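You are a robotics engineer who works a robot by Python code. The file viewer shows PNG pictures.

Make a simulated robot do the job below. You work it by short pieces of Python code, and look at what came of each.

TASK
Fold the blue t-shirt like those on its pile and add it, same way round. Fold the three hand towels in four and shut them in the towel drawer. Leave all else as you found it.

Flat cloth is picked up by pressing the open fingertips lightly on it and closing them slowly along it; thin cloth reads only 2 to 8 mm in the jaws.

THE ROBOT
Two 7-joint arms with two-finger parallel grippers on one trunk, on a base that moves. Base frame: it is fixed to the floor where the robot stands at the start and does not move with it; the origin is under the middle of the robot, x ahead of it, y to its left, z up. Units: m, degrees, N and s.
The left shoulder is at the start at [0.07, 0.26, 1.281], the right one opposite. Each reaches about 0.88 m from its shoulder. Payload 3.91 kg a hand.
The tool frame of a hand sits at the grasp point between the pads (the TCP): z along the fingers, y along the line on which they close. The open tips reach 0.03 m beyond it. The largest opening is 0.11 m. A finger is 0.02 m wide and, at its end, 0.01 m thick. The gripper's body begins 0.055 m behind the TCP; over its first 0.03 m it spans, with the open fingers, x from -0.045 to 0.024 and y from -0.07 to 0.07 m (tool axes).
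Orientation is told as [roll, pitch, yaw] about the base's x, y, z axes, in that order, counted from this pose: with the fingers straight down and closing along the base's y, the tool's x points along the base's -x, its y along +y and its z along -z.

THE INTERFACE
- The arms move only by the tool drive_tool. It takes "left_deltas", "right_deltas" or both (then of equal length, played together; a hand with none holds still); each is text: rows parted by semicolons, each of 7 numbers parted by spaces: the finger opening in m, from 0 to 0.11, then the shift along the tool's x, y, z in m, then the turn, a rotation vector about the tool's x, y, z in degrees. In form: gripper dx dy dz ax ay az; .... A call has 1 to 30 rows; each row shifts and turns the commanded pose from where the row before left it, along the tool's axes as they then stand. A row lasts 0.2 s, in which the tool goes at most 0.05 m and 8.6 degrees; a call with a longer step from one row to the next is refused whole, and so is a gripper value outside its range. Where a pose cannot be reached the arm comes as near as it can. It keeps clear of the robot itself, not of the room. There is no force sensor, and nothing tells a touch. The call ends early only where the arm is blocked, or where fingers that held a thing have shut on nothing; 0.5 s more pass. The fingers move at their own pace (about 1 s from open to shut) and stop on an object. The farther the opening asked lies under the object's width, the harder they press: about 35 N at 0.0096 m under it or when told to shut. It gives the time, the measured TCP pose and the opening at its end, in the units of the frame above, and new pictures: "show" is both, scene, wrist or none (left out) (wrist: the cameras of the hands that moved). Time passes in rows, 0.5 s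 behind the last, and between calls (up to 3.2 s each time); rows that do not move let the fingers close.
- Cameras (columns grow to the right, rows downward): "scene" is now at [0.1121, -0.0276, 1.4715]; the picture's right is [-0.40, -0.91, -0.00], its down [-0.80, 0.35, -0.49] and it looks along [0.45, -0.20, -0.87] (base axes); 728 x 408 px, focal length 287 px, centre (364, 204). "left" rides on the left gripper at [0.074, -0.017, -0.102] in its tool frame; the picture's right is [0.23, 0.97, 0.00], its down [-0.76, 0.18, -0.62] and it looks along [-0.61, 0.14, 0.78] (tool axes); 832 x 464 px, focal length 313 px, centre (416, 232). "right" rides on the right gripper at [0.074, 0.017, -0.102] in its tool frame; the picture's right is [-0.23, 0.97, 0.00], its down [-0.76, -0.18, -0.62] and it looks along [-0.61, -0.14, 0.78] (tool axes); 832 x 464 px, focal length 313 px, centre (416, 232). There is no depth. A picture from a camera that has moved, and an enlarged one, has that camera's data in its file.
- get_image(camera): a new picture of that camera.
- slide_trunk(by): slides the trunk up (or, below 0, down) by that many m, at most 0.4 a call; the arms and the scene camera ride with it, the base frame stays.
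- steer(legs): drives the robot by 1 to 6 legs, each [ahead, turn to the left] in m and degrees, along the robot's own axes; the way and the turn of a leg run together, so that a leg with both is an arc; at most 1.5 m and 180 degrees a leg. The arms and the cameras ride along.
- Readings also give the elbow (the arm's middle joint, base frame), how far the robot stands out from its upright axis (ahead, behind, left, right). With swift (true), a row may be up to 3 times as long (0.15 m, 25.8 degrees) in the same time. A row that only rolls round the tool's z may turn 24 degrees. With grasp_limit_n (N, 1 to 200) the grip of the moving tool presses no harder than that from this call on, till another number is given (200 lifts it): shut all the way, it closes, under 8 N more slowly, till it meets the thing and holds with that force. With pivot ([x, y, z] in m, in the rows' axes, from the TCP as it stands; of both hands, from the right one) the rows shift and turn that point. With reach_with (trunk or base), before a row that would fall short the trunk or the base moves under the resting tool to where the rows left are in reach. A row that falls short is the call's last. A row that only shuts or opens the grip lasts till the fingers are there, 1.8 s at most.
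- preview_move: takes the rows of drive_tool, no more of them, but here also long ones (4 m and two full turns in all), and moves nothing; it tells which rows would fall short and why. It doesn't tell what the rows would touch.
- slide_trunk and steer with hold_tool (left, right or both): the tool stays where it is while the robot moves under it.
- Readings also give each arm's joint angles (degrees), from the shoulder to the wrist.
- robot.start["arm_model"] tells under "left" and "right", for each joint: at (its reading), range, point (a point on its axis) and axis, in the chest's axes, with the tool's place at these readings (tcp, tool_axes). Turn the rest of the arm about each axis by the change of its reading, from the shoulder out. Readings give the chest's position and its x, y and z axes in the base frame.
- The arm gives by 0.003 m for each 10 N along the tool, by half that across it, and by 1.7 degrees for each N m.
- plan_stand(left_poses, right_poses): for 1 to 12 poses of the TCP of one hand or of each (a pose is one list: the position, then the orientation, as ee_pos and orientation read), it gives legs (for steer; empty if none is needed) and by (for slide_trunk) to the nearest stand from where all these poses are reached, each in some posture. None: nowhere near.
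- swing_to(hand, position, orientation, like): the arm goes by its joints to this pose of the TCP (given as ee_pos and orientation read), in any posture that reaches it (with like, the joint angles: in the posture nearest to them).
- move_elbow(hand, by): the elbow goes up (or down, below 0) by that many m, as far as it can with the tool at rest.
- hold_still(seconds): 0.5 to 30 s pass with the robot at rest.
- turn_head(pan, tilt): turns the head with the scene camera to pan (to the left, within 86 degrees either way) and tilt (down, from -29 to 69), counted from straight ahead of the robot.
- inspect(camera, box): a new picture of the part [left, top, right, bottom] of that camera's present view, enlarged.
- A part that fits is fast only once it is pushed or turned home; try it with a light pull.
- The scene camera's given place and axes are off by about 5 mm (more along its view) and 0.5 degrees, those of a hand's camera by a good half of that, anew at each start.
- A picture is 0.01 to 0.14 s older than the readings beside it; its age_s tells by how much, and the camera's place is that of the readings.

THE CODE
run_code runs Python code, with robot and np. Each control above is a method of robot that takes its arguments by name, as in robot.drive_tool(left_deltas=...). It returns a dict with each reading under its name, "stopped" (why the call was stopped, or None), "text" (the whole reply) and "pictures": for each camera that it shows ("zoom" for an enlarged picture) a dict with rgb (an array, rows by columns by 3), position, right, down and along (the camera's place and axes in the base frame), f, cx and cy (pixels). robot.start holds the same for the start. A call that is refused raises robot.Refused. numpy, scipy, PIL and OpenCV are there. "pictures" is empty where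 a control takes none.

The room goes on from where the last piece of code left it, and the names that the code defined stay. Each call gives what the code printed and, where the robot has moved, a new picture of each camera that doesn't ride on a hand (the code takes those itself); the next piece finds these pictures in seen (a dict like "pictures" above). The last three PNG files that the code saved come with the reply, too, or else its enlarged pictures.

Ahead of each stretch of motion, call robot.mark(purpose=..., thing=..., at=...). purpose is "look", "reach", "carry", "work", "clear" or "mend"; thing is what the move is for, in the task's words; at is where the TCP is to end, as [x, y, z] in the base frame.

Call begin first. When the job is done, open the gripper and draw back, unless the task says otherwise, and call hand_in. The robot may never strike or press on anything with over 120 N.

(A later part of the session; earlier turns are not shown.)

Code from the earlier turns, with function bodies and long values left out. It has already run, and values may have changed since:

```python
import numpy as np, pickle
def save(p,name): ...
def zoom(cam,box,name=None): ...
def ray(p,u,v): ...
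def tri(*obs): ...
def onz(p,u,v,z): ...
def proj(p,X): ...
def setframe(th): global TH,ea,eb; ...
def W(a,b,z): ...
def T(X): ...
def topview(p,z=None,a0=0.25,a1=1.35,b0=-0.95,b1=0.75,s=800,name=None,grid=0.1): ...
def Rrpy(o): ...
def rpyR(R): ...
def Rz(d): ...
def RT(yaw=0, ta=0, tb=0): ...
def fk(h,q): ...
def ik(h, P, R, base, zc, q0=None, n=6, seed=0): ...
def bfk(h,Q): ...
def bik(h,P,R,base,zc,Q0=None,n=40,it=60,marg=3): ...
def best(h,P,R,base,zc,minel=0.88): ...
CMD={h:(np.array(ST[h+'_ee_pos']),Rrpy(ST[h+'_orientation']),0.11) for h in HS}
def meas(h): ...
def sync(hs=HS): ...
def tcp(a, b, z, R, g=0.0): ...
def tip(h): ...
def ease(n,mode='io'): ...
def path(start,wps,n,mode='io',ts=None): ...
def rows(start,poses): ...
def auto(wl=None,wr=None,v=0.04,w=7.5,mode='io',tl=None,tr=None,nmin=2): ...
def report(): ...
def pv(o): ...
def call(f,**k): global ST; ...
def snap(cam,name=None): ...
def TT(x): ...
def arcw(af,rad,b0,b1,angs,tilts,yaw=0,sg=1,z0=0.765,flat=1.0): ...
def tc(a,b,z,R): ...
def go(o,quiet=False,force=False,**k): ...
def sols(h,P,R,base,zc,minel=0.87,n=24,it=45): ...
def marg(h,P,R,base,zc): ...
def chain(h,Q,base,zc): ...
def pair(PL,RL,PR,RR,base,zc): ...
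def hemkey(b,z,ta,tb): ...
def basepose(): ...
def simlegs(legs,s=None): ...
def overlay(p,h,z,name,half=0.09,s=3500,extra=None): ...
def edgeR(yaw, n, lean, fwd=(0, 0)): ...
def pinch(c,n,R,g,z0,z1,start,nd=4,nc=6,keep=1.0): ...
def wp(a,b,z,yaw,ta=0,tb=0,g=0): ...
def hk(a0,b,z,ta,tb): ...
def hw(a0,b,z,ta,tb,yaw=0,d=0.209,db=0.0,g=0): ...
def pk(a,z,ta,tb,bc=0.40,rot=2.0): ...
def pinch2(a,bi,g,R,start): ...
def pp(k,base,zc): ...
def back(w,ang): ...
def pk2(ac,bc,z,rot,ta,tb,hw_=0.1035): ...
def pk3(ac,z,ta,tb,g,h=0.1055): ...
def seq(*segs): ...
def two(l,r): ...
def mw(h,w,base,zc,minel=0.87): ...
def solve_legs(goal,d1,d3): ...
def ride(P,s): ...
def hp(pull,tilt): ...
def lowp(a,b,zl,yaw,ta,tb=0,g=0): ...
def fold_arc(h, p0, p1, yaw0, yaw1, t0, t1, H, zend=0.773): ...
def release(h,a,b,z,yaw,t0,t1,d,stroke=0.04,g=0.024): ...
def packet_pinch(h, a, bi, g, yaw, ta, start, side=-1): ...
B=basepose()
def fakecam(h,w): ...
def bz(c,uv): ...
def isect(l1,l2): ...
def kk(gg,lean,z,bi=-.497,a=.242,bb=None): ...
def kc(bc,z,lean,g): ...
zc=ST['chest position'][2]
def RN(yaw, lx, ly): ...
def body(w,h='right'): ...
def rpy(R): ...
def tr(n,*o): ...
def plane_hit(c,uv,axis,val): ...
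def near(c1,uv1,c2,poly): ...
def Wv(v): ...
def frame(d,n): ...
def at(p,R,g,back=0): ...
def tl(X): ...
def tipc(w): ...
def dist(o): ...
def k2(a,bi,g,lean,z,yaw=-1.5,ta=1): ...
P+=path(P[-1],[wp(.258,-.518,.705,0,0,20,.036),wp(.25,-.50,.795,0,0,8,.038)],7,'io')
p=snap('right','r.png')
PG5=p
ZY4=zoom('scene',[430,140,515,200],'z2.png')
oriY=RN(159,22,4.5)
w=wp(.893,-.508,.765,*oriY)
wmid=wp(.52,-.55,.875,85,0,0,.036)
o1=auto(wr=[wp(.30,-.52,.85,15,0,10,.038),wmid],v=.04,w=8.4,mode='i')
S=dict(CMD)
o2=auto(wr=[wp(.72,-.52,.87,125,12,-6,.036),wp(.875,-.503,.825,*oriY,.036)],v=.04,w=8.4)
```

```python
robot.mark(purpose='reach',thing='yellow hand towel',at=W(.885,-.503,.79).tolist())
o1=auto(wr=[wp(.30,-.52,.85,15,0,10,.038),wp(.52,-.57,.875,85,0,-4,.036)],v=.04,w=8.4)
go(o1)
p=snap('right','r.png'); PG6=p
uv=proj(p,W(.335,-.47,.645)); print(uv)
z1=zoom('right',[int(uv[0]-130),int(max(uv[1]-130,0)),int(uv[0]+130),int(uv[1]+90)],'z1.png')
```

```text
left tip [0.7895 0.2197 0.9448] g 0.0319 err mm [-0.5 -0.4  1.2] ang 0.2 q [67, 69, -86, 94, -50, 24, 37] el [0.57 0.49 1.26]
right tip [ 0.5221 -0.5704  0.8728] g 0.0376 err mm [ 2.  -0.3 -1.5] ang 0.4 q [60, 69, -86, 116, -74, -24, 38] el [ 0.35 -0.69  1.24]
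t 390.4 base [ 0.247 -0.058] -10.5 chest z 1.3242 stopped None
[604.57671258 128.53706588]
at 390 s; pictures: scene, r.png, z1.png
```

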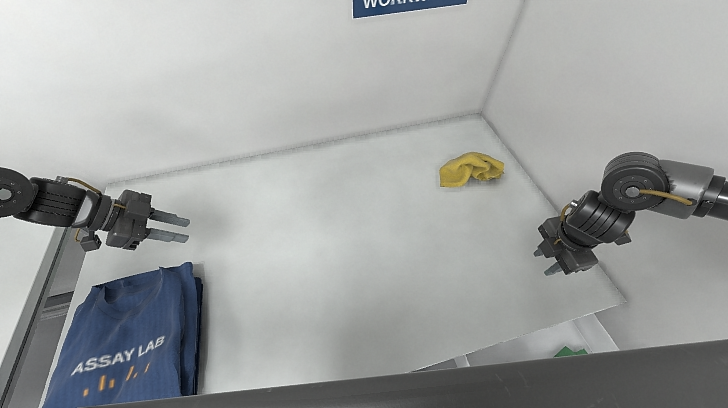

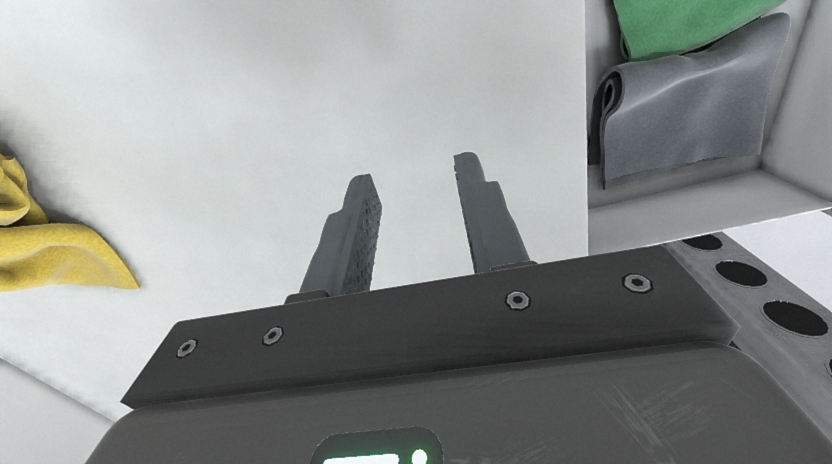

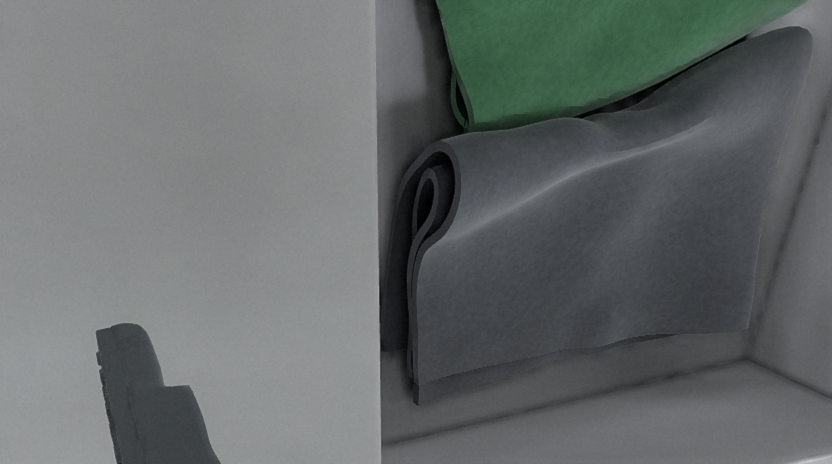

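```python
z1=zoom('right',[565,50,665,195],'z1.png'); z2=zoom('right',[570,120,650,195],'z2.png')
print('fold top',TT(tri((PG6,618,68),(PG5,392,208))), 'corner1',TT(tri((PG6,605,178),(PG5,510,165))),'corner2',TT(tri((PG6,605,189),(PG5,527,149))))
print(T(onz(z1,355,365,.637)))
```

```text
fold top (array([ 0.3364, -0.5334,  0.6706]), [0.0045, 0.0045]) corner1 (array([ 0.3366, -0.4077,  0.6518]), [0.0019, 0.0019]) corner2 (array([ 0.3311, -0.3849,  0.64  ]), [0.0013, 0.0013])
[ 0.3408693  -0.42364726  0.637     ]
at 390 s; pictures: z1.png, z2.png
```

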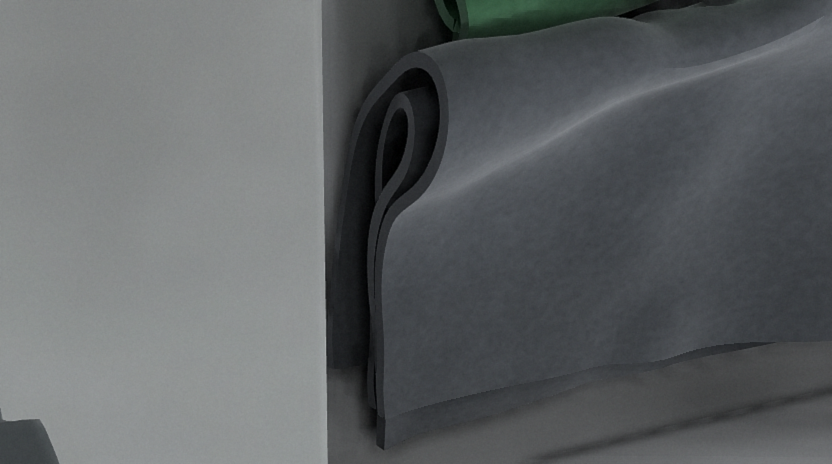

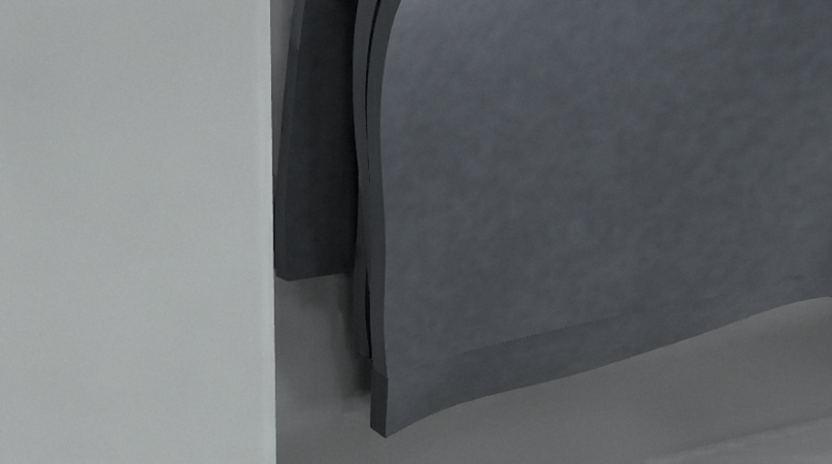

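```python
o2=auto(wr=[wp(.72,-.53,.865,125,12,-8,.036),wp(.878,-.503,.82,*oriY,.036)],v=.04,w=8.4)
go(o2)
p=snap('right','r.png'); overlay(p,'right',0.765,'tv.png',half=0.09)
```

```text
left tip [0.7894 0.2199 0.9449] g 0.0319 err mm [-0.6 -0.2  1.3] ang 0.2 q [67, 69, -86, 94, -50, 24, 37] el [0.57 0.49 1.26]
right tip [ 0.8803 -0.5023  0.8167] g 0.0376 err mm [2.1 0.5 0.5] ang 0.4 q [71, 23, -101, 50, -49, -19, -54] el [ 0.58 -0.51  1.2 ]
t 393.5 base [ 0.247 -0.058] -10.5 chest z 1.3246 stopped None
at 394 s; pictures: scene, r.png, tv.png
```

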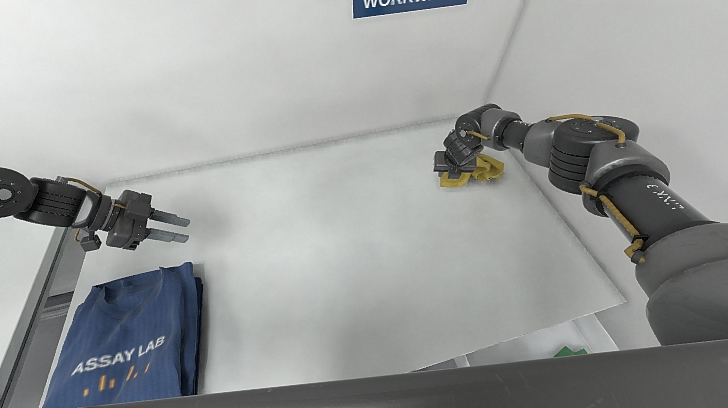

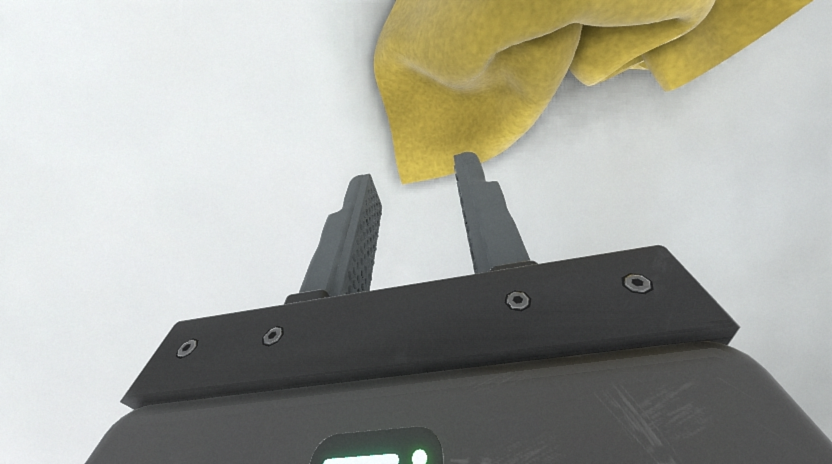

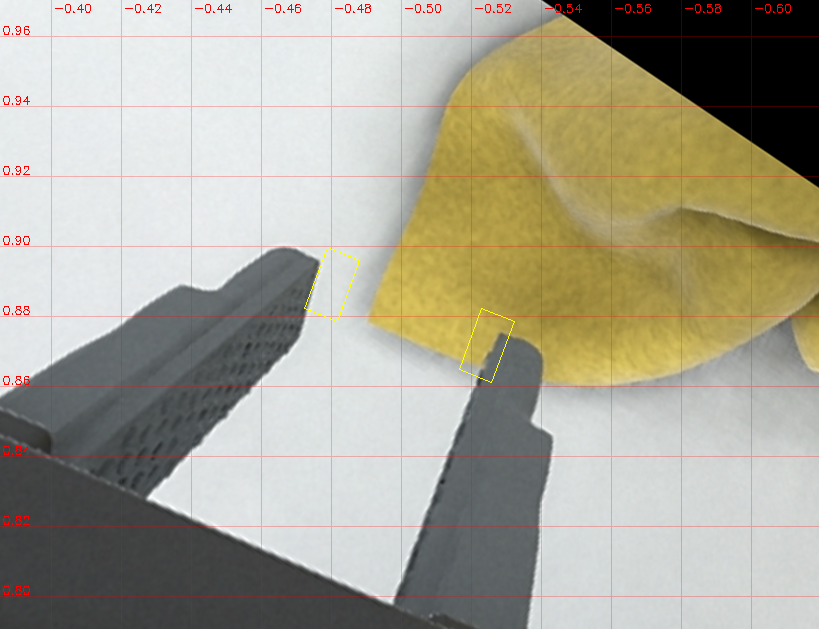

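```python
print('E',TT(tri((PG6,141,288),(p,401,183))),TT(tri((ZY4,146,316),(p,401,183))))
ori=RN(159,20,4.5); R=RT(*ori)
n=np.array([.355,.935]); t=np.array([.935,-.355]); E=np.array([.879,-.4905])
c=E+t*.0215-n*.0115-np.array([.002,.0005]); dz=0.01*abs(R[2,0])
p1,q1=pinch(c,n,R,.038,.7588+dz,.7598+dz,CMD['right'],nd=5)
go({'right':p1})
p=snap('right','r.png')
```

```text
E (array([ 0.8792, -0.4893,  0.7624]), [0.0006, 0.0006]) (array([ 0.8789, -0.4913,  0.7665]), [0.0012, 0.0012])
left tip [0.7888 0.2202 0.945 ] g 0.0319 err mm [-1.2  0.1  1.4] ang 0.1 q [70, 69, -90, 94, -49, 24, 38] el [0.58 0.49 1.27]
right tip [ 0.8963 -0.5081  0.7619] g 0.0376 err mm [3.  1.3 3.1] ang 0.6 q [66, 5, -133, 14, -36, 14, -43] el [ 0.6  -0.4   1.15]
t 395.3 base [ 0.247 -0.058] -10.5 chest z 1.324 stopped None
at 395 s; pictures: scene, r.png
```

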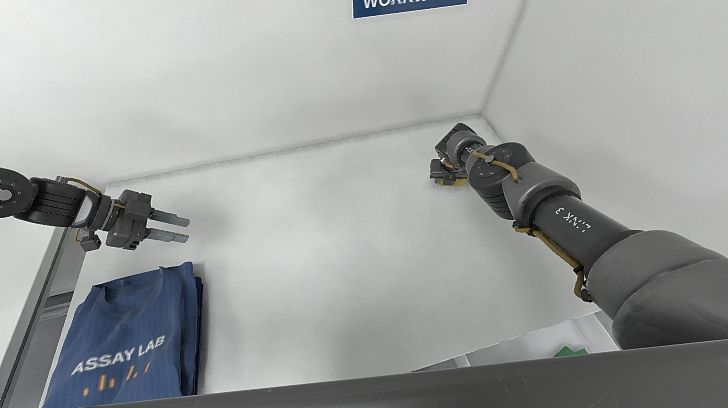

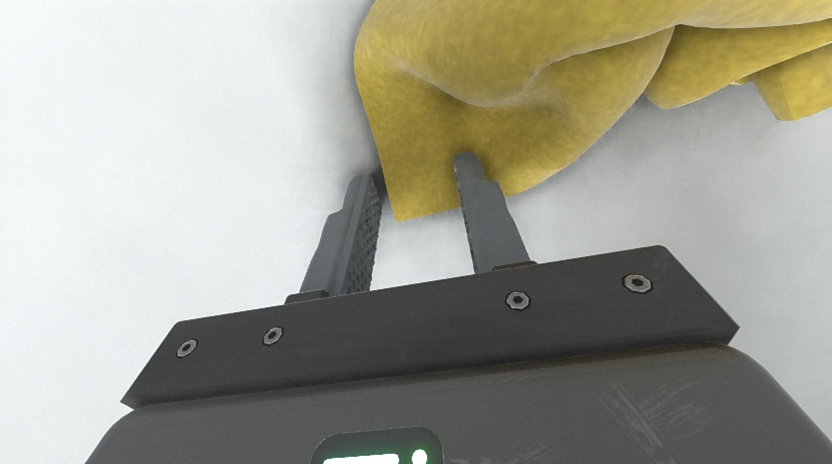

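```python
go({'right':q1+[q1[-1]]})
p=snap('right','r.png'); z1=zoom('right',[340,100,480,290],'z1.png')
```

```text
left tip [0.7887 0.2203 0.945 ] g 0.0319 err mm [-1.3  0.2  1.4] ang 0.2 q [70, 69, -90, 94, -48, 24, 37] el [0.58 0.49 1.27]
right tip [ 0.8899 -0.5249  0.7625] g 0.0042 err mm [3.5 2.1 2.7] ang 0.4 q [67, 8, -134, 19, -35, 14, -42] el [ 0.6  -0.42  1.16]
t 397.0 base [ 0.247 -0.058] -10.5 chest z 1.3249 stopped None
at 397 s; pictures: scene, r.png, z1.png
```

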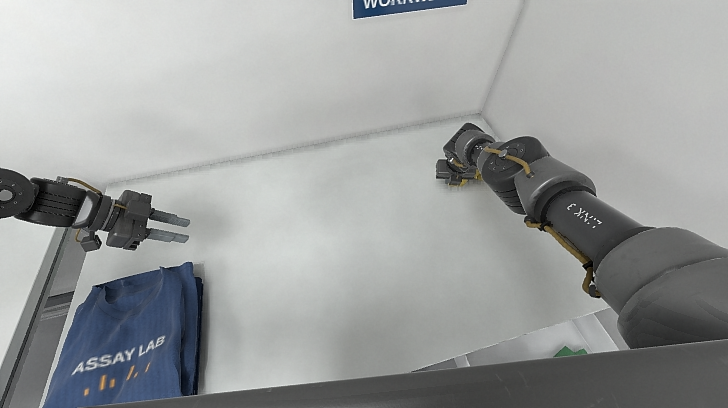

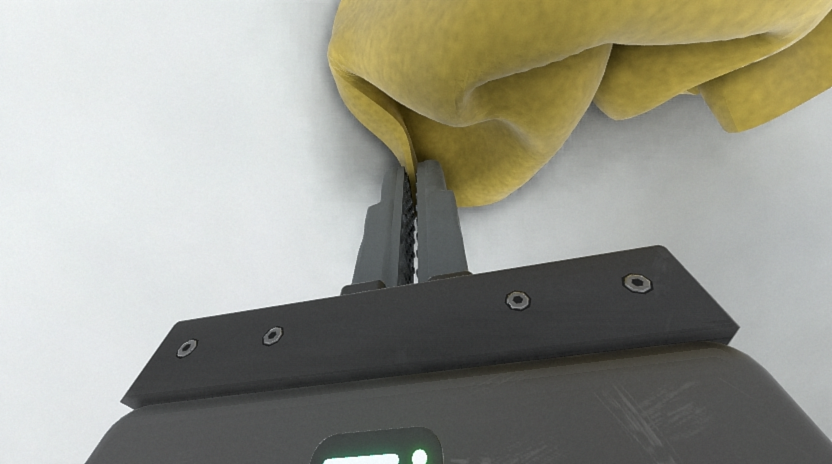

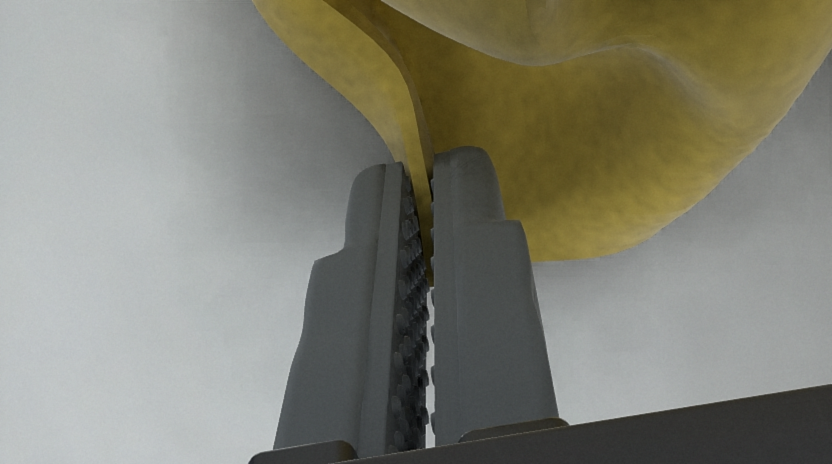

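```python
robot.mark(purpose='carry',thing='yellow hand towel',at=W(.76,-.35,1.22).tolist())
o=auto(wr=[wp(.885,-.525,.83,159,18,-9),wp(.86,-.51,.97,159,17,0),wp(.81,-.44,1.12,159,16,10),wp(.76,-.35,1.19,159,14,16)],v=.035)
print(len(o['right'])); go(o)
p=snap('right','r.png'); q=snap('left','l.png'); z3=zoom('scene',[370,90,530,260],'z3.png')
```

```text
20
left tip [0.7894 0.2196 0.9446] g 0.0319 err mm [-0.6 -0.4  1. ] ang 0.2 q [70, 69, -90, 94, -48, 24, 38] el [0.58 0.49 1.27]
right tip [ 0.7596 -0.3502  1.1877] g 0.0038 err mm [-0.5 -0.2 -1. ] ang 0.4 q [114, 40, -100, 106, -68, 16, -8] el [ 0.51 -0.59  1.45]
t 401.5 base [ 0.247 -0.058] -10.5 chest z 1.3243 stopped None
at 403 s; pictures: scene, r.png, l.png, z3.png
```

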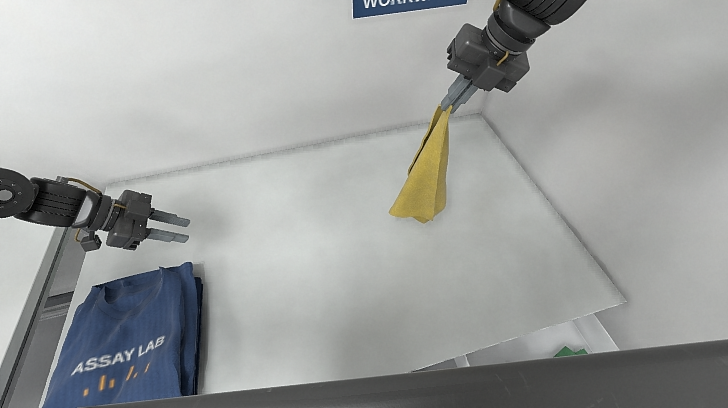

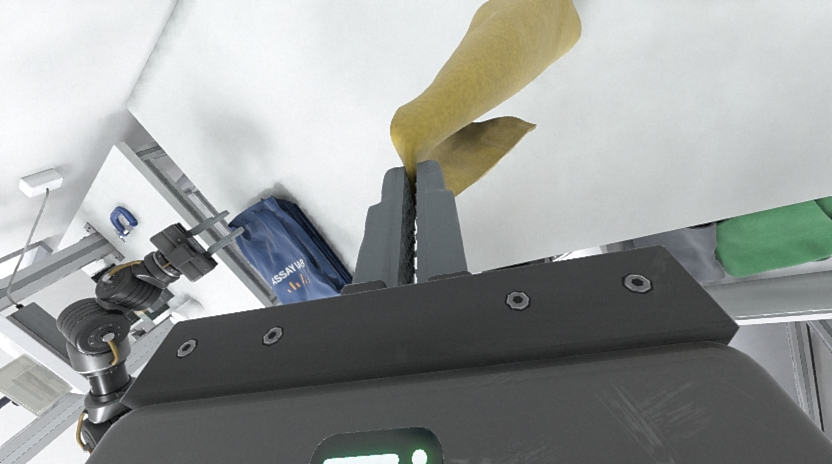

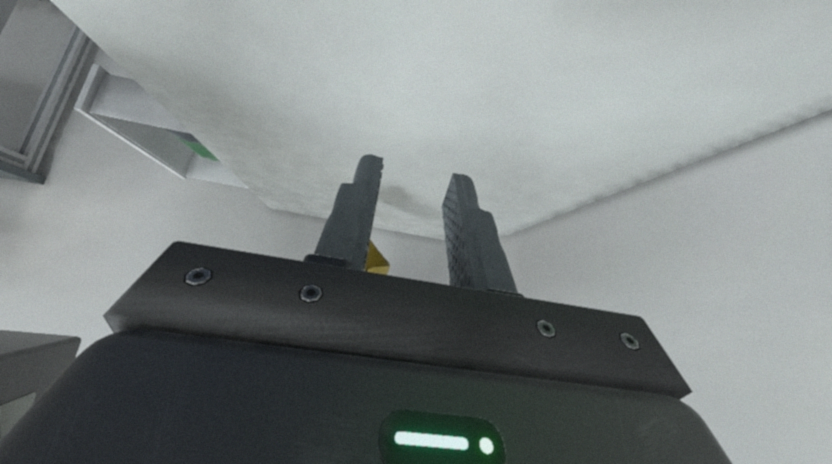

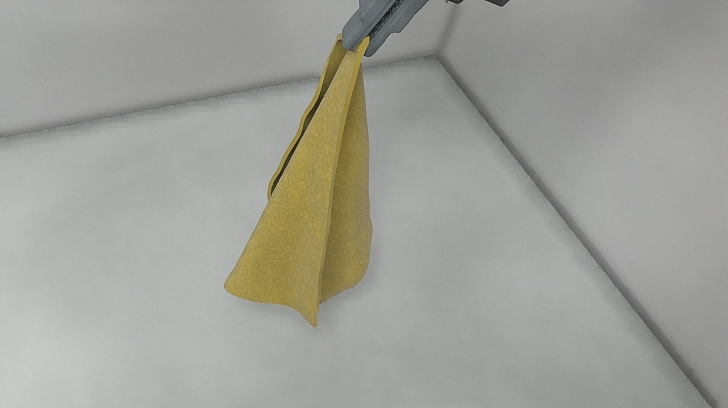

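```python
z3=zoom('scene',[370,150,480,235],'z3.png'); z1=zoom('right',[380,0,600,210],'z1.png'); z2=zoom('scene',[390,95,480,190],'z2.png')
```

```text
at 406 s; pictures: z3.png, z1.png, z2.png
```

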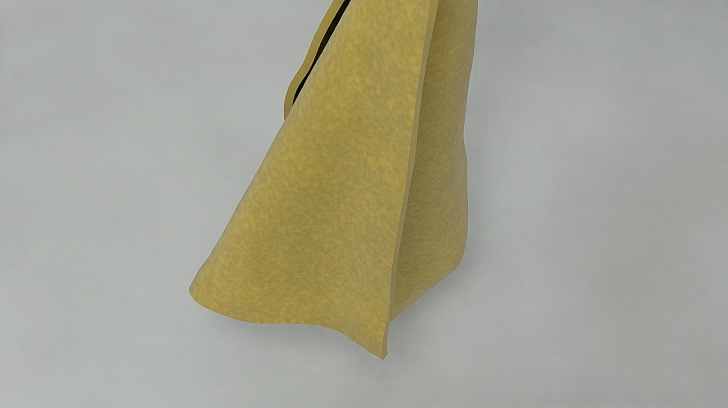

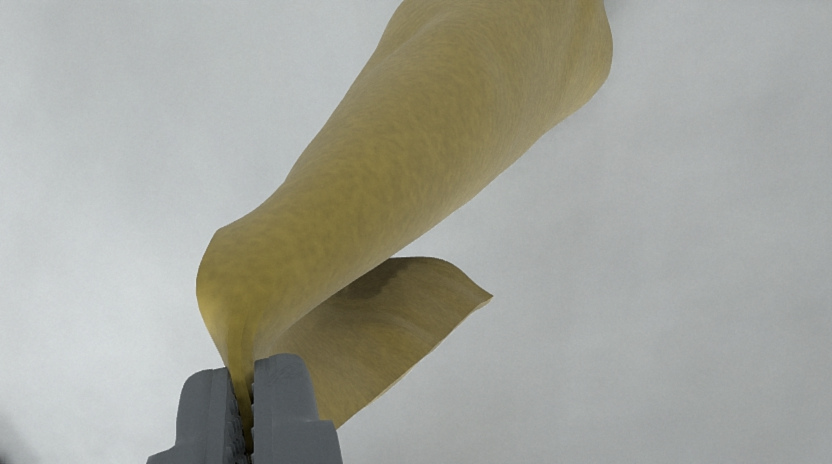

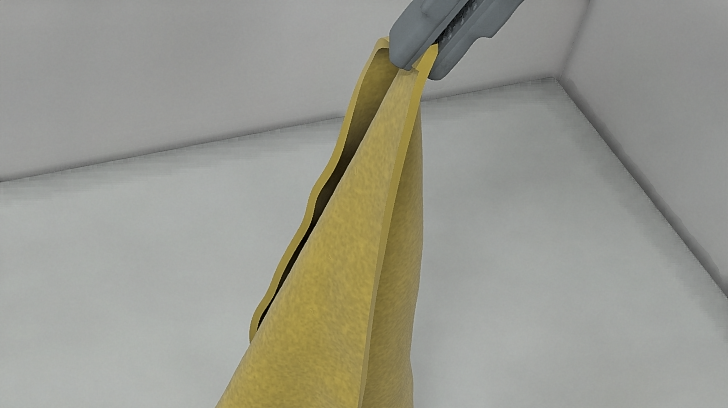

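```python
Dt=W(.7596,-.3502,1.19)
XF=tr('F',(z3,384,358),(z1,493,296))
upR=[(493,296),(460,324),(420,361),(380,395),(340,428)]; loR=[(493,296),(465,274),(440,259),(410,257),(388,259)]
for uv in [(387,325),(394,260),(408,170),(425,60)]: print('up',near(z3,uv,z1,upR))
for uv in [(355,342),(325,325),(290,323),(250,322)]: print('lo',near(z3,uv,z1,loR))
print([plane_hit(z3,(190,291),2,z).round(3) for z in (.86,.9,.94)])
```

```text
F [ 0.687 -0.346  0.892] [0.0007, 0.0007] d 0.307
up (array([ 0.692, -0.345,  0.917]), 0.0)
up (array([ 0.7  , -0.342,  0.966]), 0.0001)
up (array([ 0.709, -0.341,  1.026]), 0.0)
up (array([ 0.72 , -0.34 ,  1.089]), 0.0001)
lo (array([ 0.702, -0.337,  0.888]), 0.0001)
lo (array([ 0.718, -0.326,  0.885]), 0.0001)
lo (array([ 0.727, -0.31 ,  0.88 ]), 0.0001)
lo (array([ 0.734, -0.293,  0.875]), 0.0031)
[array([ 0.774, -0.269,  0.86 ]), array([ 0.749, -0.258,  0.9  ]), array([ 0.725, -0.247,  0.94 ])]
at 406 s; pictures: none, as the robot has not moved
```

```python
RC=frame((.52,-.82,-.22),(.84,.54,0)); tgt=(.77,-.292,.90)
print(mw('left',at(tgt,RC,0),B,zc))
wl=[at(tgt,RC,.036,.11)]; wr=[wp(.76,-.35,1.19,70,14,16)]
o={'left':path(CMD['left'],wl,18,'io'),'right':path(CMD['right'],wr,18,'io')}
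print([rows(CMD[h],o[h])[1] for h in o])
robot.mark(purpose='reach',thing='yellow hand towel',at=W(.755,-.27,.905).tolist())
go(o)
q=snap('left','l.png'); z3=zoom('scene',[360,150,490,250],'z3.png')
```

```text
33
[[np.float64(0.0318327818039498), np.float64(3.6409083976874315)], [np.float64(1.1102230246251564e-16), np.float64(6.614184121484835)]]
left tip [ 0.713  -0.2025  0.9143] g 0.035 err mm [ 0.3 -1.3 -0.1] ang 0.5 q [28, 24, -83, 105, 24, -24, 31] el [0.55 0.28 1.01]
right tip [ 0.7592 -0.3509  1.186 ] g 0.0038 err mm [-1.  -1.  -0.7] ang 0.5 q [113, 40, -98, 106, -70, 15, 81] el [ 0.51 -0.59  1.44]
t 410.1 base [ 0.247 -0.058] -10.5 chest z 1.3243 stopped None
at 411 s; pictures: scene, l.png, z3.png
```

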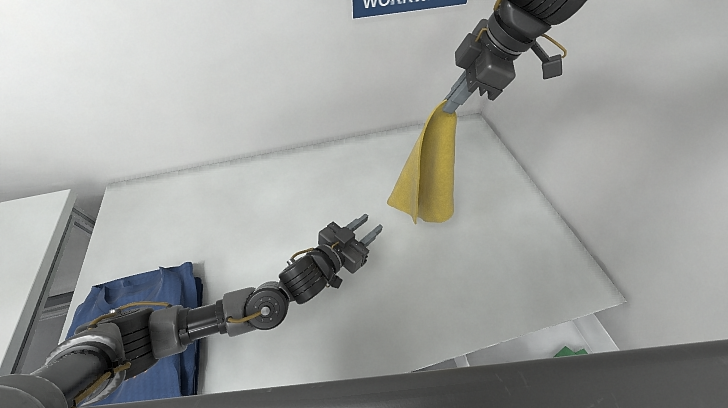

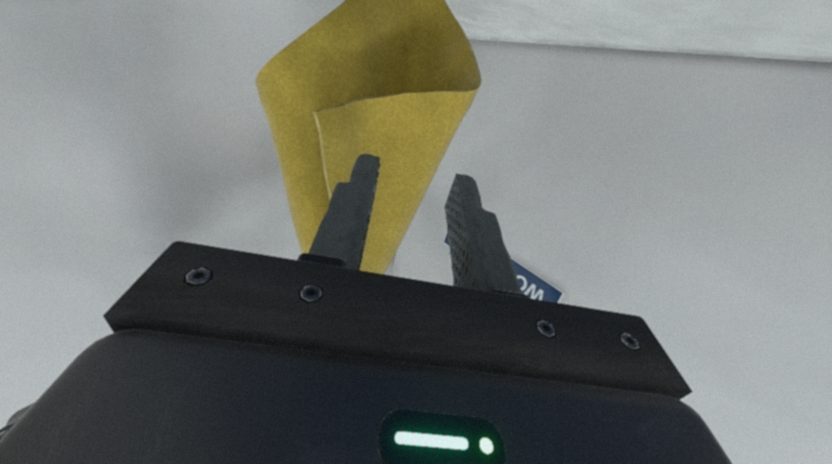

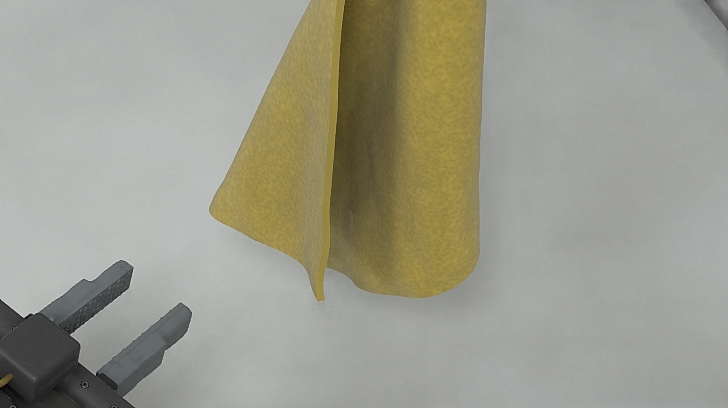

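```python
z2=zoom('left',[250,40,500,260],'z2.png'); z3=zoom('scene',[360,150,490,250],'z3.png')
```

```text
at 411 s; pictures: z2.png, z3.png
```

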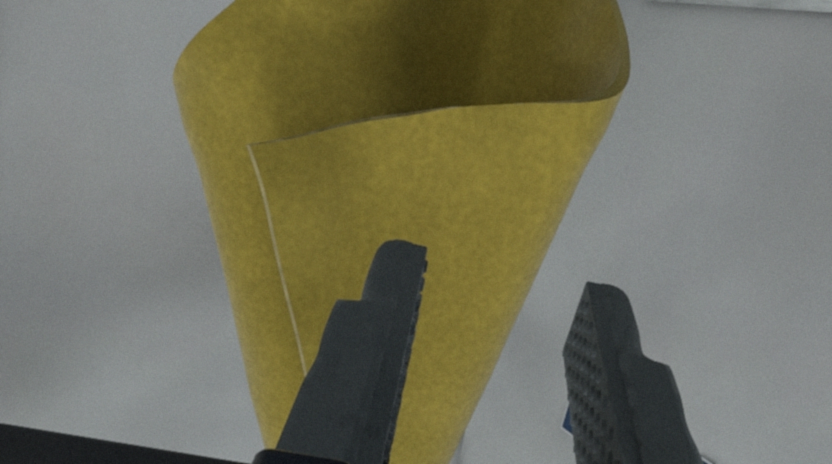

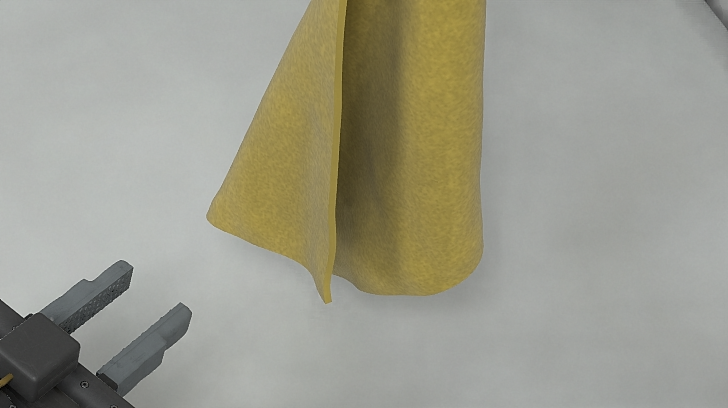

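```python
Dt=W(.7592,-.3509,1.19)
XF=tr('F',(z3,327,302),(z2,249,146))
upL=[(251,148),(265,200),(280,270),(295,335),(305,378)]; loL=[(249,145),(300,135),(370,119),(450,106),(540,102),(610,98),(628,80)]
for uv in [(329,275),(332,230),(336,160)]: print('up',near(z3,uv,z2,upL))
for uv in [(318,288),(305,268),(280,254),(245,238),(208,218)]: print('lo',near(z3,uv,z2,loL))
print('lobe',near(z3,(470,280),z2,[(235,0),(200,30),(178,60),(175,85)]))
```

```text
F [ 0.687 -0.307  0.913] [0.0008, 0.0008] d 0.289
up (array([ 0.694, -0.309,  0.93 ]), 0.0001)
up (array([ 0.704, -0.309,  0.963]), 0.0001)
up (array([ 0.721, -0.315,  1.001]), 0.0042)
lo (array([ 0.698, -0.307,  0.91 ]), 0.0001)
lo (array([ 0.718, -0.307,  0.902]), 0.0)
lo (array([ 0.737, -0.298,  0.894]), 0.0001)
lo (array([ 0.76 , -0.283,  0.885]), 0.0)
lo (array([ 0.788, -0.267,  0.876]), 0.0)
lobe (array([ 0.687, -0.405,  0.898]), 0.0018)
at 411 s; pictures: none, as the robot has not moved
```

```python
for ang in (-15,-25,-35):
    c_,s_=np.cos(np.radians(ang)),np.sin(np.radians(ang))
    RC=frame((c_,s_,-.25),(-s_,c_,0)); tgt=(.711,-.309,.917)
    o=auto(wl=[at(tgt,RC,.04,.07),at(tgt,RC,.04,0)],v=.03); print(ang,mw('left',at(tgt,RC,0),B,zc),len(o['left']),end=' '); pv(o)
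```

```text
-15 -1 11 left hand would fall short: row 6, 7, 8 (row 6: the arm would meet the robot's body; short by 0.01 m and 5.0 degrees; the last pose is in reach with the trunk moved by -0.05 m; with reach_with the robot looks for a place from which the rows are in reach)
-25 10 10 left hand would fall short: row 6, 7 (row 6: the arm would meet the robot's body; short by 0.003 m and 2.0 degrees; the last pose is in reach with the trunk moved by -0.05 m; with reach_with the robot looks for a place from which the rows are in reach)
-35 15 8 every row is in reach
at 411 s; pictures: scene
```

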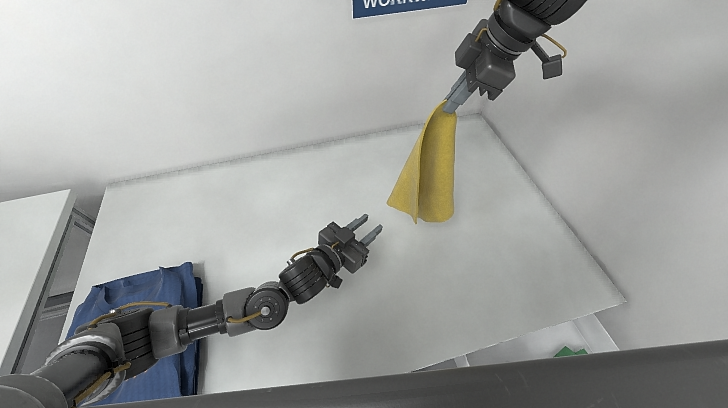

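```python
c_,s_=np.cos(np.radians(-35)),np.sin(np.radians(-35)); RC=frame((c_,s_,-.25),(-s_,c_,0)); tgt=(.7047,-.312,.9176)
o=auto(wl=[at(tgt,RC,.04,.05)],v=.03); go(o)
z2=zoom('left',[330,60,520,290],'z2.png'); z3=zoom('scene',[370,170,460,250],'z3.png')
```

```text
left tip [ 0.6658 -0.2851  0.9198] g 0.0407 err mm [ 0.8 -1.1 -0.2] ang 0.4 q [13, -4, -83, 93, 59, -29, -1] el [0.44 0.11 0.96]
right tip [ 0.7599 -0.3504  1.1856] g 0.0038 err mm [-0.3 -0.5 -1.1] ang 0.5 q [113, 40, -98, 106, -70, 15, 81] el [ 0.51 -0.59  1.44]
t 413.1 base [ 0.247 -0.058] -10.5 chest z 1.3243 stopped None
at 414 s; pictures: scene, z2.png, z3.png
```

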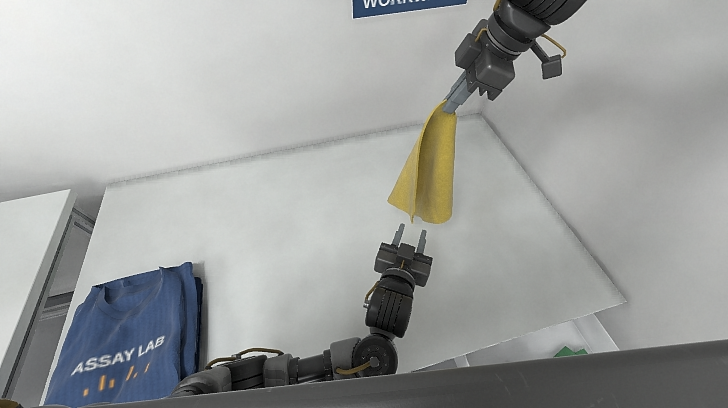

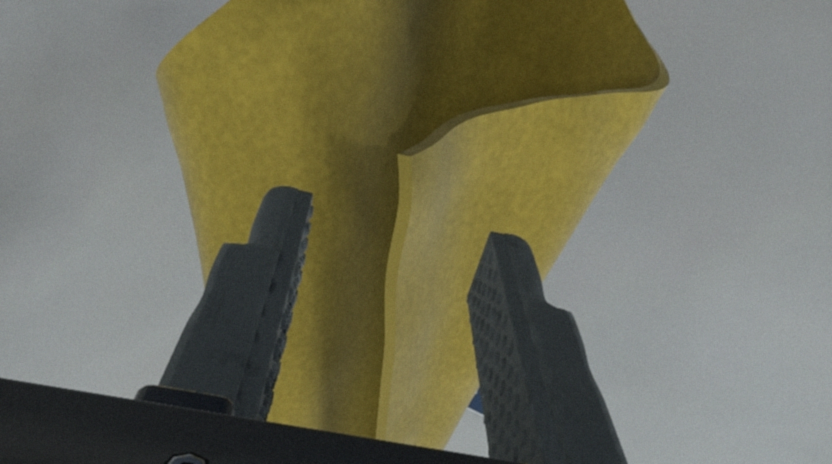

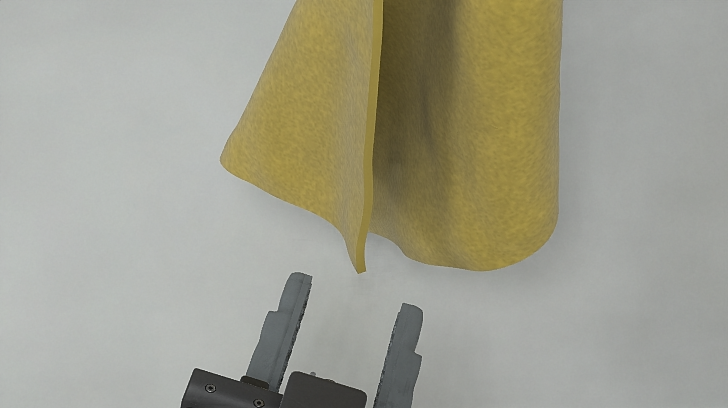

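```python
Pm,Rm=meas('left'); tp=Pm+0.03*Rm[:,2]
X,e=tri((z3,361,272),(z2,404,156)); print('F',T(X).round(3),tl(X),e)
upL=[(405,157),(404,200),(393,260),(388,330),(382,430)]; loL=[(404,155),(430,142),(460,120),(500,107),(560,97),(620,90),(665,85)]
for uv in [(364,235),(368,190),(372,100)]:
    X2,e=near(z3,uv,z2,upL); print('up',tl(W(*X2)),e)
for uv in [(350,254),(340,230),(318,214),(280,196)]:
    X2,e=near(z3,uv,z2,loL); print('lo',tl(W(*X2)),e)
```

```text
F [ 0.69  -0.304  0.912] [ 0.0094 -0.0019  0.0334] [0.001, 0.001]
up [0.0022 0.0012 0.0512] 0.0003
up [-0.0131  0.0049  0.0673] 0.0
up [-0.0817  0.014   0.049 ] 0.0
lo [0.0092 0.0049 0.044 ] 0.0
lo [0.0104 0.0129 0.0599] 0.0
lo [0.0157 0.0261 0.0719] 0.0
lo [0.0211 0.0479 0.084 ] 0.0
at 414 s; pictures: none, as the robot has not moved
```

```python
P0,R0,_=CMD['left']; Pn=P0+R0@np.array([-.001,.005,.055])
P=path(CMD['left'],[(Pn,R0,.038)],5,'io'); P+=path(P[-1],[(Pn,R0,0)],5,'lin'); P+=[P[-1]]*2
go({'left':P})
z2=zoom('left',[330,60,520,290],'z2.png'); z3=zoom('scene',[370,170,460,250],'z3.png')
```

```text
left tip [ 0.7128 -0.3116  0.9071] g 0.003 err mm [ 0.9 -0.9 -0.5] ang 0.4 q [19, -6, -81, 82, 53, -30, 10] el [0.48 0.09 0.97]
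right tip [ 0.7597 -0.3507  1.1856] g 0.0038 err mm [-0.5 -0.8 -1.1] ang 0.5 q [113, 40, -98, 106, -70, 15, 81] el [ 0.51 -0.59  1.44]
t 418.1 base [ 0.247 -0.058] -10.5 chest z 1.3242 stopped None
at 418 s; pictures: scene, z2.png, z3.png
```

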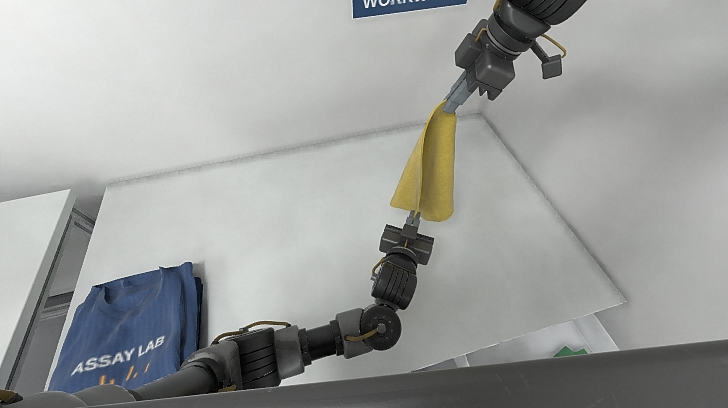

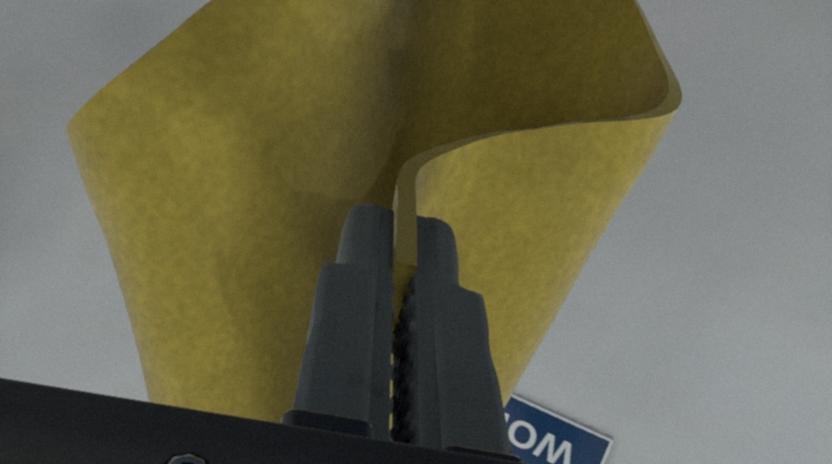

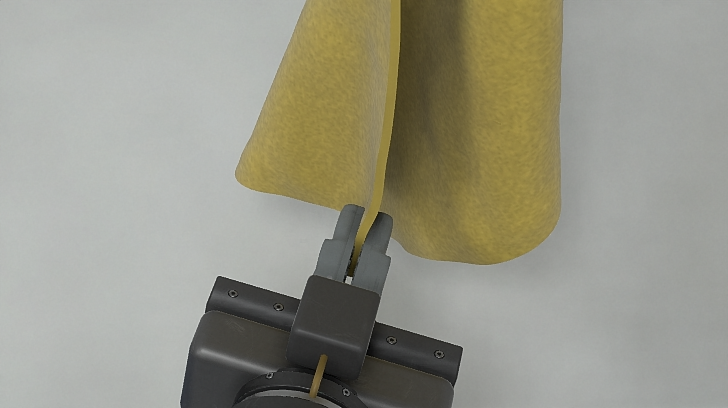

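```python
wl=[wp(.745,-.22,.94,290,15,-60),wp(.775,-.14,1.0,277,8,-45),wp(.79,-.095,1.055,270,6,-30)]
wr=[wp(.765,-.375,1.16,76,12,14),wp(.78,-.385,1.11,84,9,11),wp(.79,-.38,1.055,90,6,8)]
print(np.round([T(CMD['left'][1][:,i]) for i in range(3)],2), np.round([T(wl[0][1][:,i]) for i in range(3)],2))
o=auto(wl=wl,wr=wr,v=.03,w=6,tl=[0,.38,.72,1],tr=[0,.38,.72,1]); print(len(o['left']),dist(o)); pv(o)
```

```text
[[-0.2   0.14 -0.97]
 [ 0.57  0.82  0.  ]
 [ 0.79 -0.56 -0.24]] [[-0.21  0.43 -0.88]
 [ 0.95  0.29 -0.09]
 [ 0.21 -0.86 -0.47]]
24 [0.279 0.279 0.278 0.277 0.276 0.275 0.273 0.272 0.271 0.27  0.269 0.267
 0.266 0.266 0.267 0.268 0.271 0.273 0.275 0.277 0.279 0.282 0.283 0.285]
every row is in reach
at 418 s; pictures: scene
```

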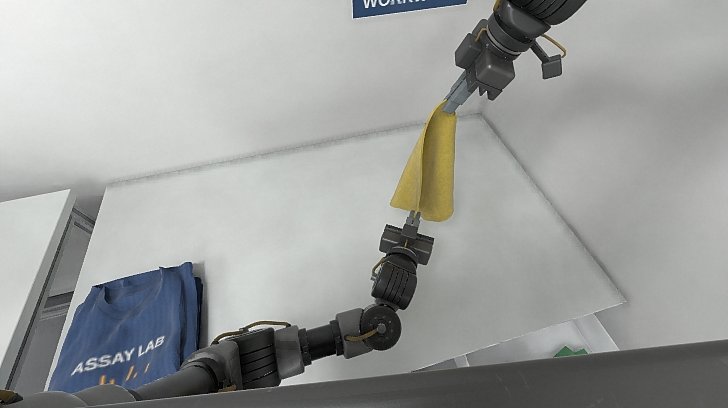

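```python
wl=[wp(.745,-.22,.96,290,15,-60),wp(.775,-.14,1.025,277,8,-45),wp(.79,-.095,1.07,270,6,-30)]
wr=[wp(.765,-.375,1.175,76,12,14),wp(.78,-.385,1.13,84,9,11),wp(.79,-.38,1.07,90,6,8)]
o=auto(wl=wl,wr=wr,v=.03,w=6,tl=[0,.38,.72,1],tr=[0,.38,.72,1]); print(dist(o).max())
robot.mark(purpose='work',thing='yellow hand towel',at=W(.79,-.08,1.095).tolist())
go(o)
q=snap('left','l.png'); p=snap('right','r.png'); z3=zoom('scene',[290,90,510,260],'z3.png')
```

```text
0.285
left tip [ 0.7904 -0.0967  1.0651] g 0.0027 err mm [ 0.4 -1.9  0.2] ang 0.4 q [83, 29, -77, 107, -70, -8, 85] el [0.73 0.28 1.29]
right tip [ 0.7904 -0.3806  1.0677] g 0.0038 err mm [ 0.3 -0.7 -0.9] ang 0.3 q [105, 31, -109, 91, -68, 13, 51] el [ 0.56 -0.56  1.4 ]
t 423.8 base [ 0.247 -0.058] -10.5 chest z 1.323 stopped None
at 425 s; pictures: scene, l.png, r.png, z3.png
```

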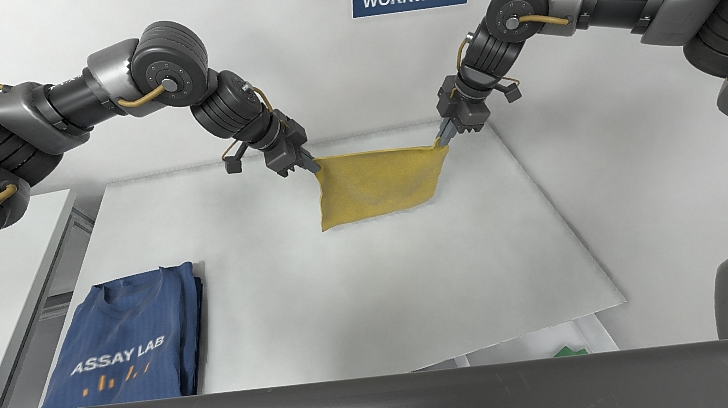

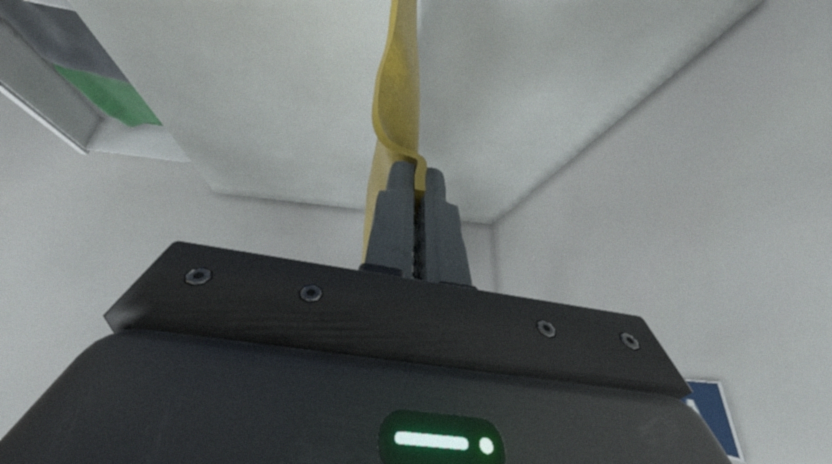

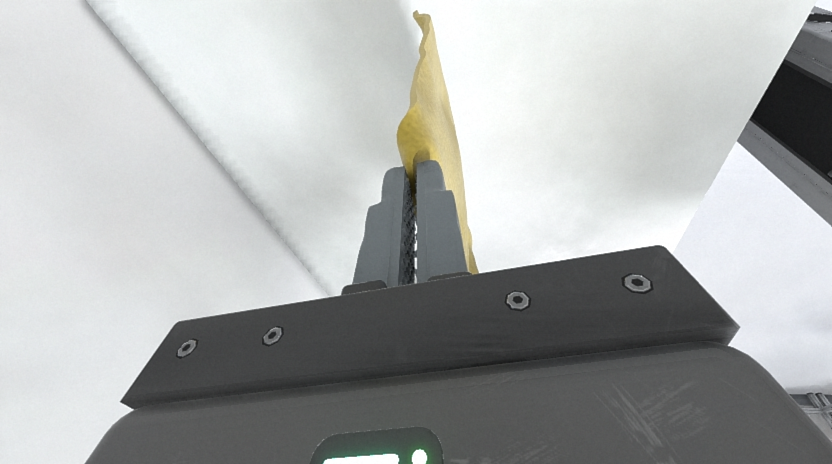

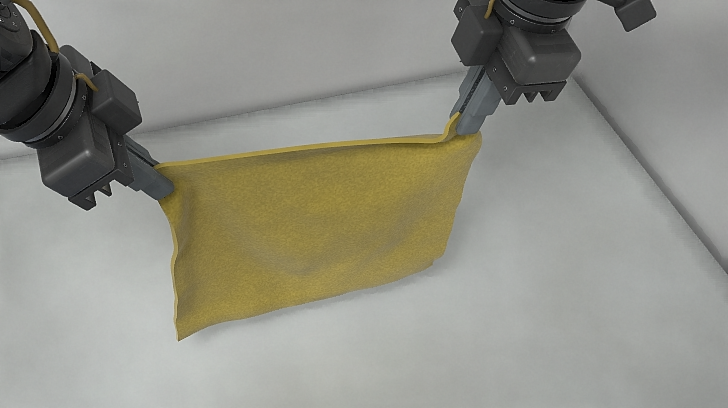

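```python
print([plane_hit(z3,uv,0,.785).round(3) for uv in [(178,340),(310,301),(433,263)]])
K=[(.815,1.052,8),(.815,1.025,10),(.78,.995,10),(.715,.945,10),(.645,.89,10),(.59,.845,10)]
wl=[wp(a,-.095,z,270,ta,-27) for a,z,ta in K]; wr=[wp(a,-.38,z,90,ta,6) for a,z,ta in K]
ts=[0,.11,.21,.35,.58,.81,1]
o=auto(wl=wl,wr=wr,v=.028,tl=ts,tr=ts); print(len(o['left']))
robot.mark(purpose='work',thing='yellow hand towel',at=W(.59,-.08,.87).tolist())
go(o)
q=snap('left','l.png'); p=snap('right','r.png'); z3=zoom('scene',[290,160,530,330],'z3.png')
```

```text
[array([ 0.785, -0.079,  0.81 ]), array([ 0.785, -0.241,  0.829]), array([ 0.785, -0.394,  0.851])]
18
left tip [ 0.5901 -0.0964  0.8405] g 0.0027 err mm [ 0.1 -1.5  0. ] ang 0.3 q [50, 25, -94, 122, -54, -54, 80] el [0.65 0.26 1.1 ]
right tip [ 0.5917 -0.3808  0.8421] g 0.0038 err mm [ 1.5 -1.  -1.9] ang 0.4 q [76, 45, -119, 120, -48, -32, 54] el [ 0.49 -0.62  1.24]
t 429.4 base [ 0.247 -0.058] -10.5 chest z 1.3251 stopped None
at 429 s; pictures: scene, l.png, r.png, z3.png
```

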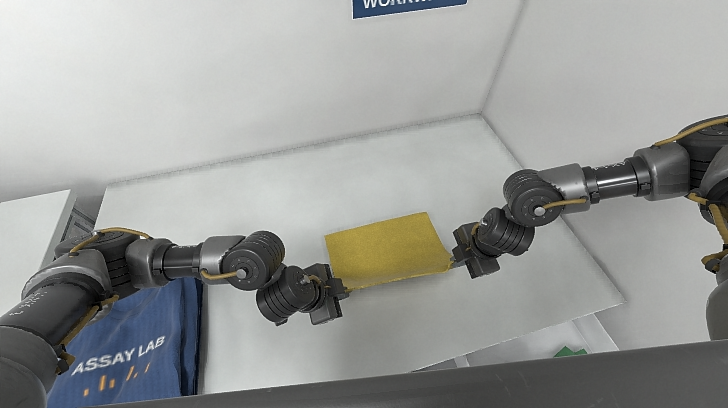

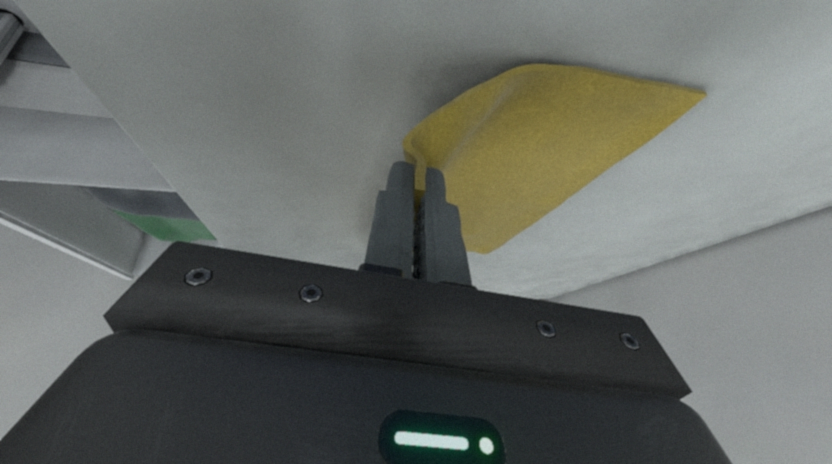

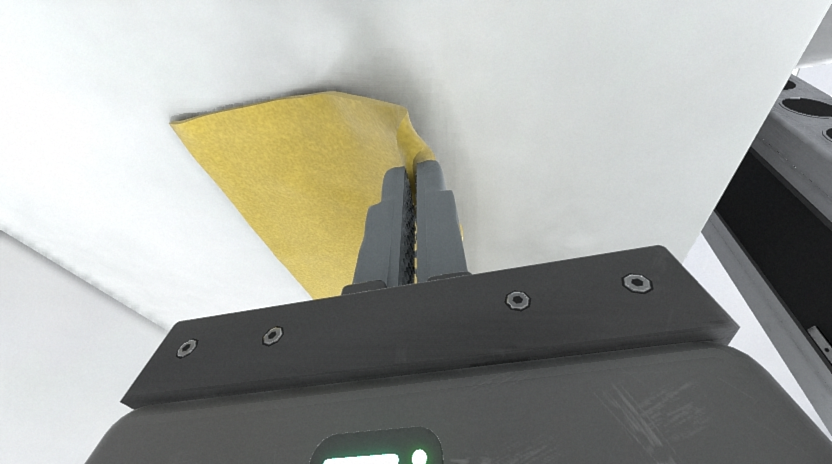

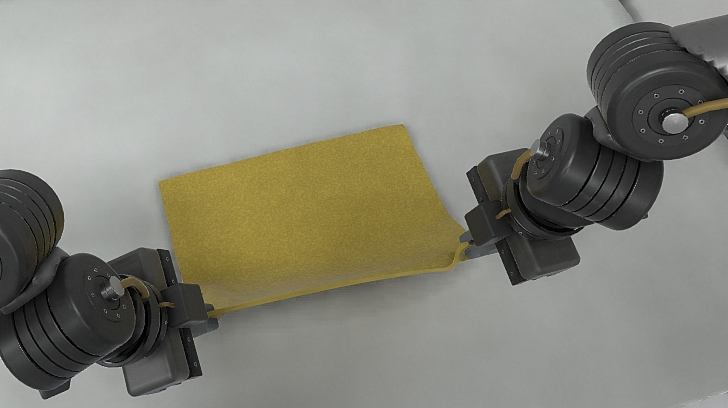

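```python
z1=zoom('right',[150,60,300,160],'z1.png'); z2=zoom('right',[300,60,480,200],'z2.png')
print('FL',T(onz(z3,159,181,.765)).round(4),T(onz(q,707,93,.765)).round(4))
print('FR',T(onz(z3,403,124,.768)).round(4),T(onz(p,170,122,.768)).round(4))
im=topview(z3,z=0.765,a0=0.5,a1=0.88,b0=-0.48,b1=0.0,s=1800,name='tv.png',grid=0.02)
```

```text
FL [ 0.7983 -0.0827  0.765 ] [ 0.7972 -0.0766  0.765 ]
FR [ 0.7961 -0.4074  0.768 ] [ 0.7907 -0.4065  0.768 ]
at 429 s; pictures: z1.png, z2.png, tv.png
```

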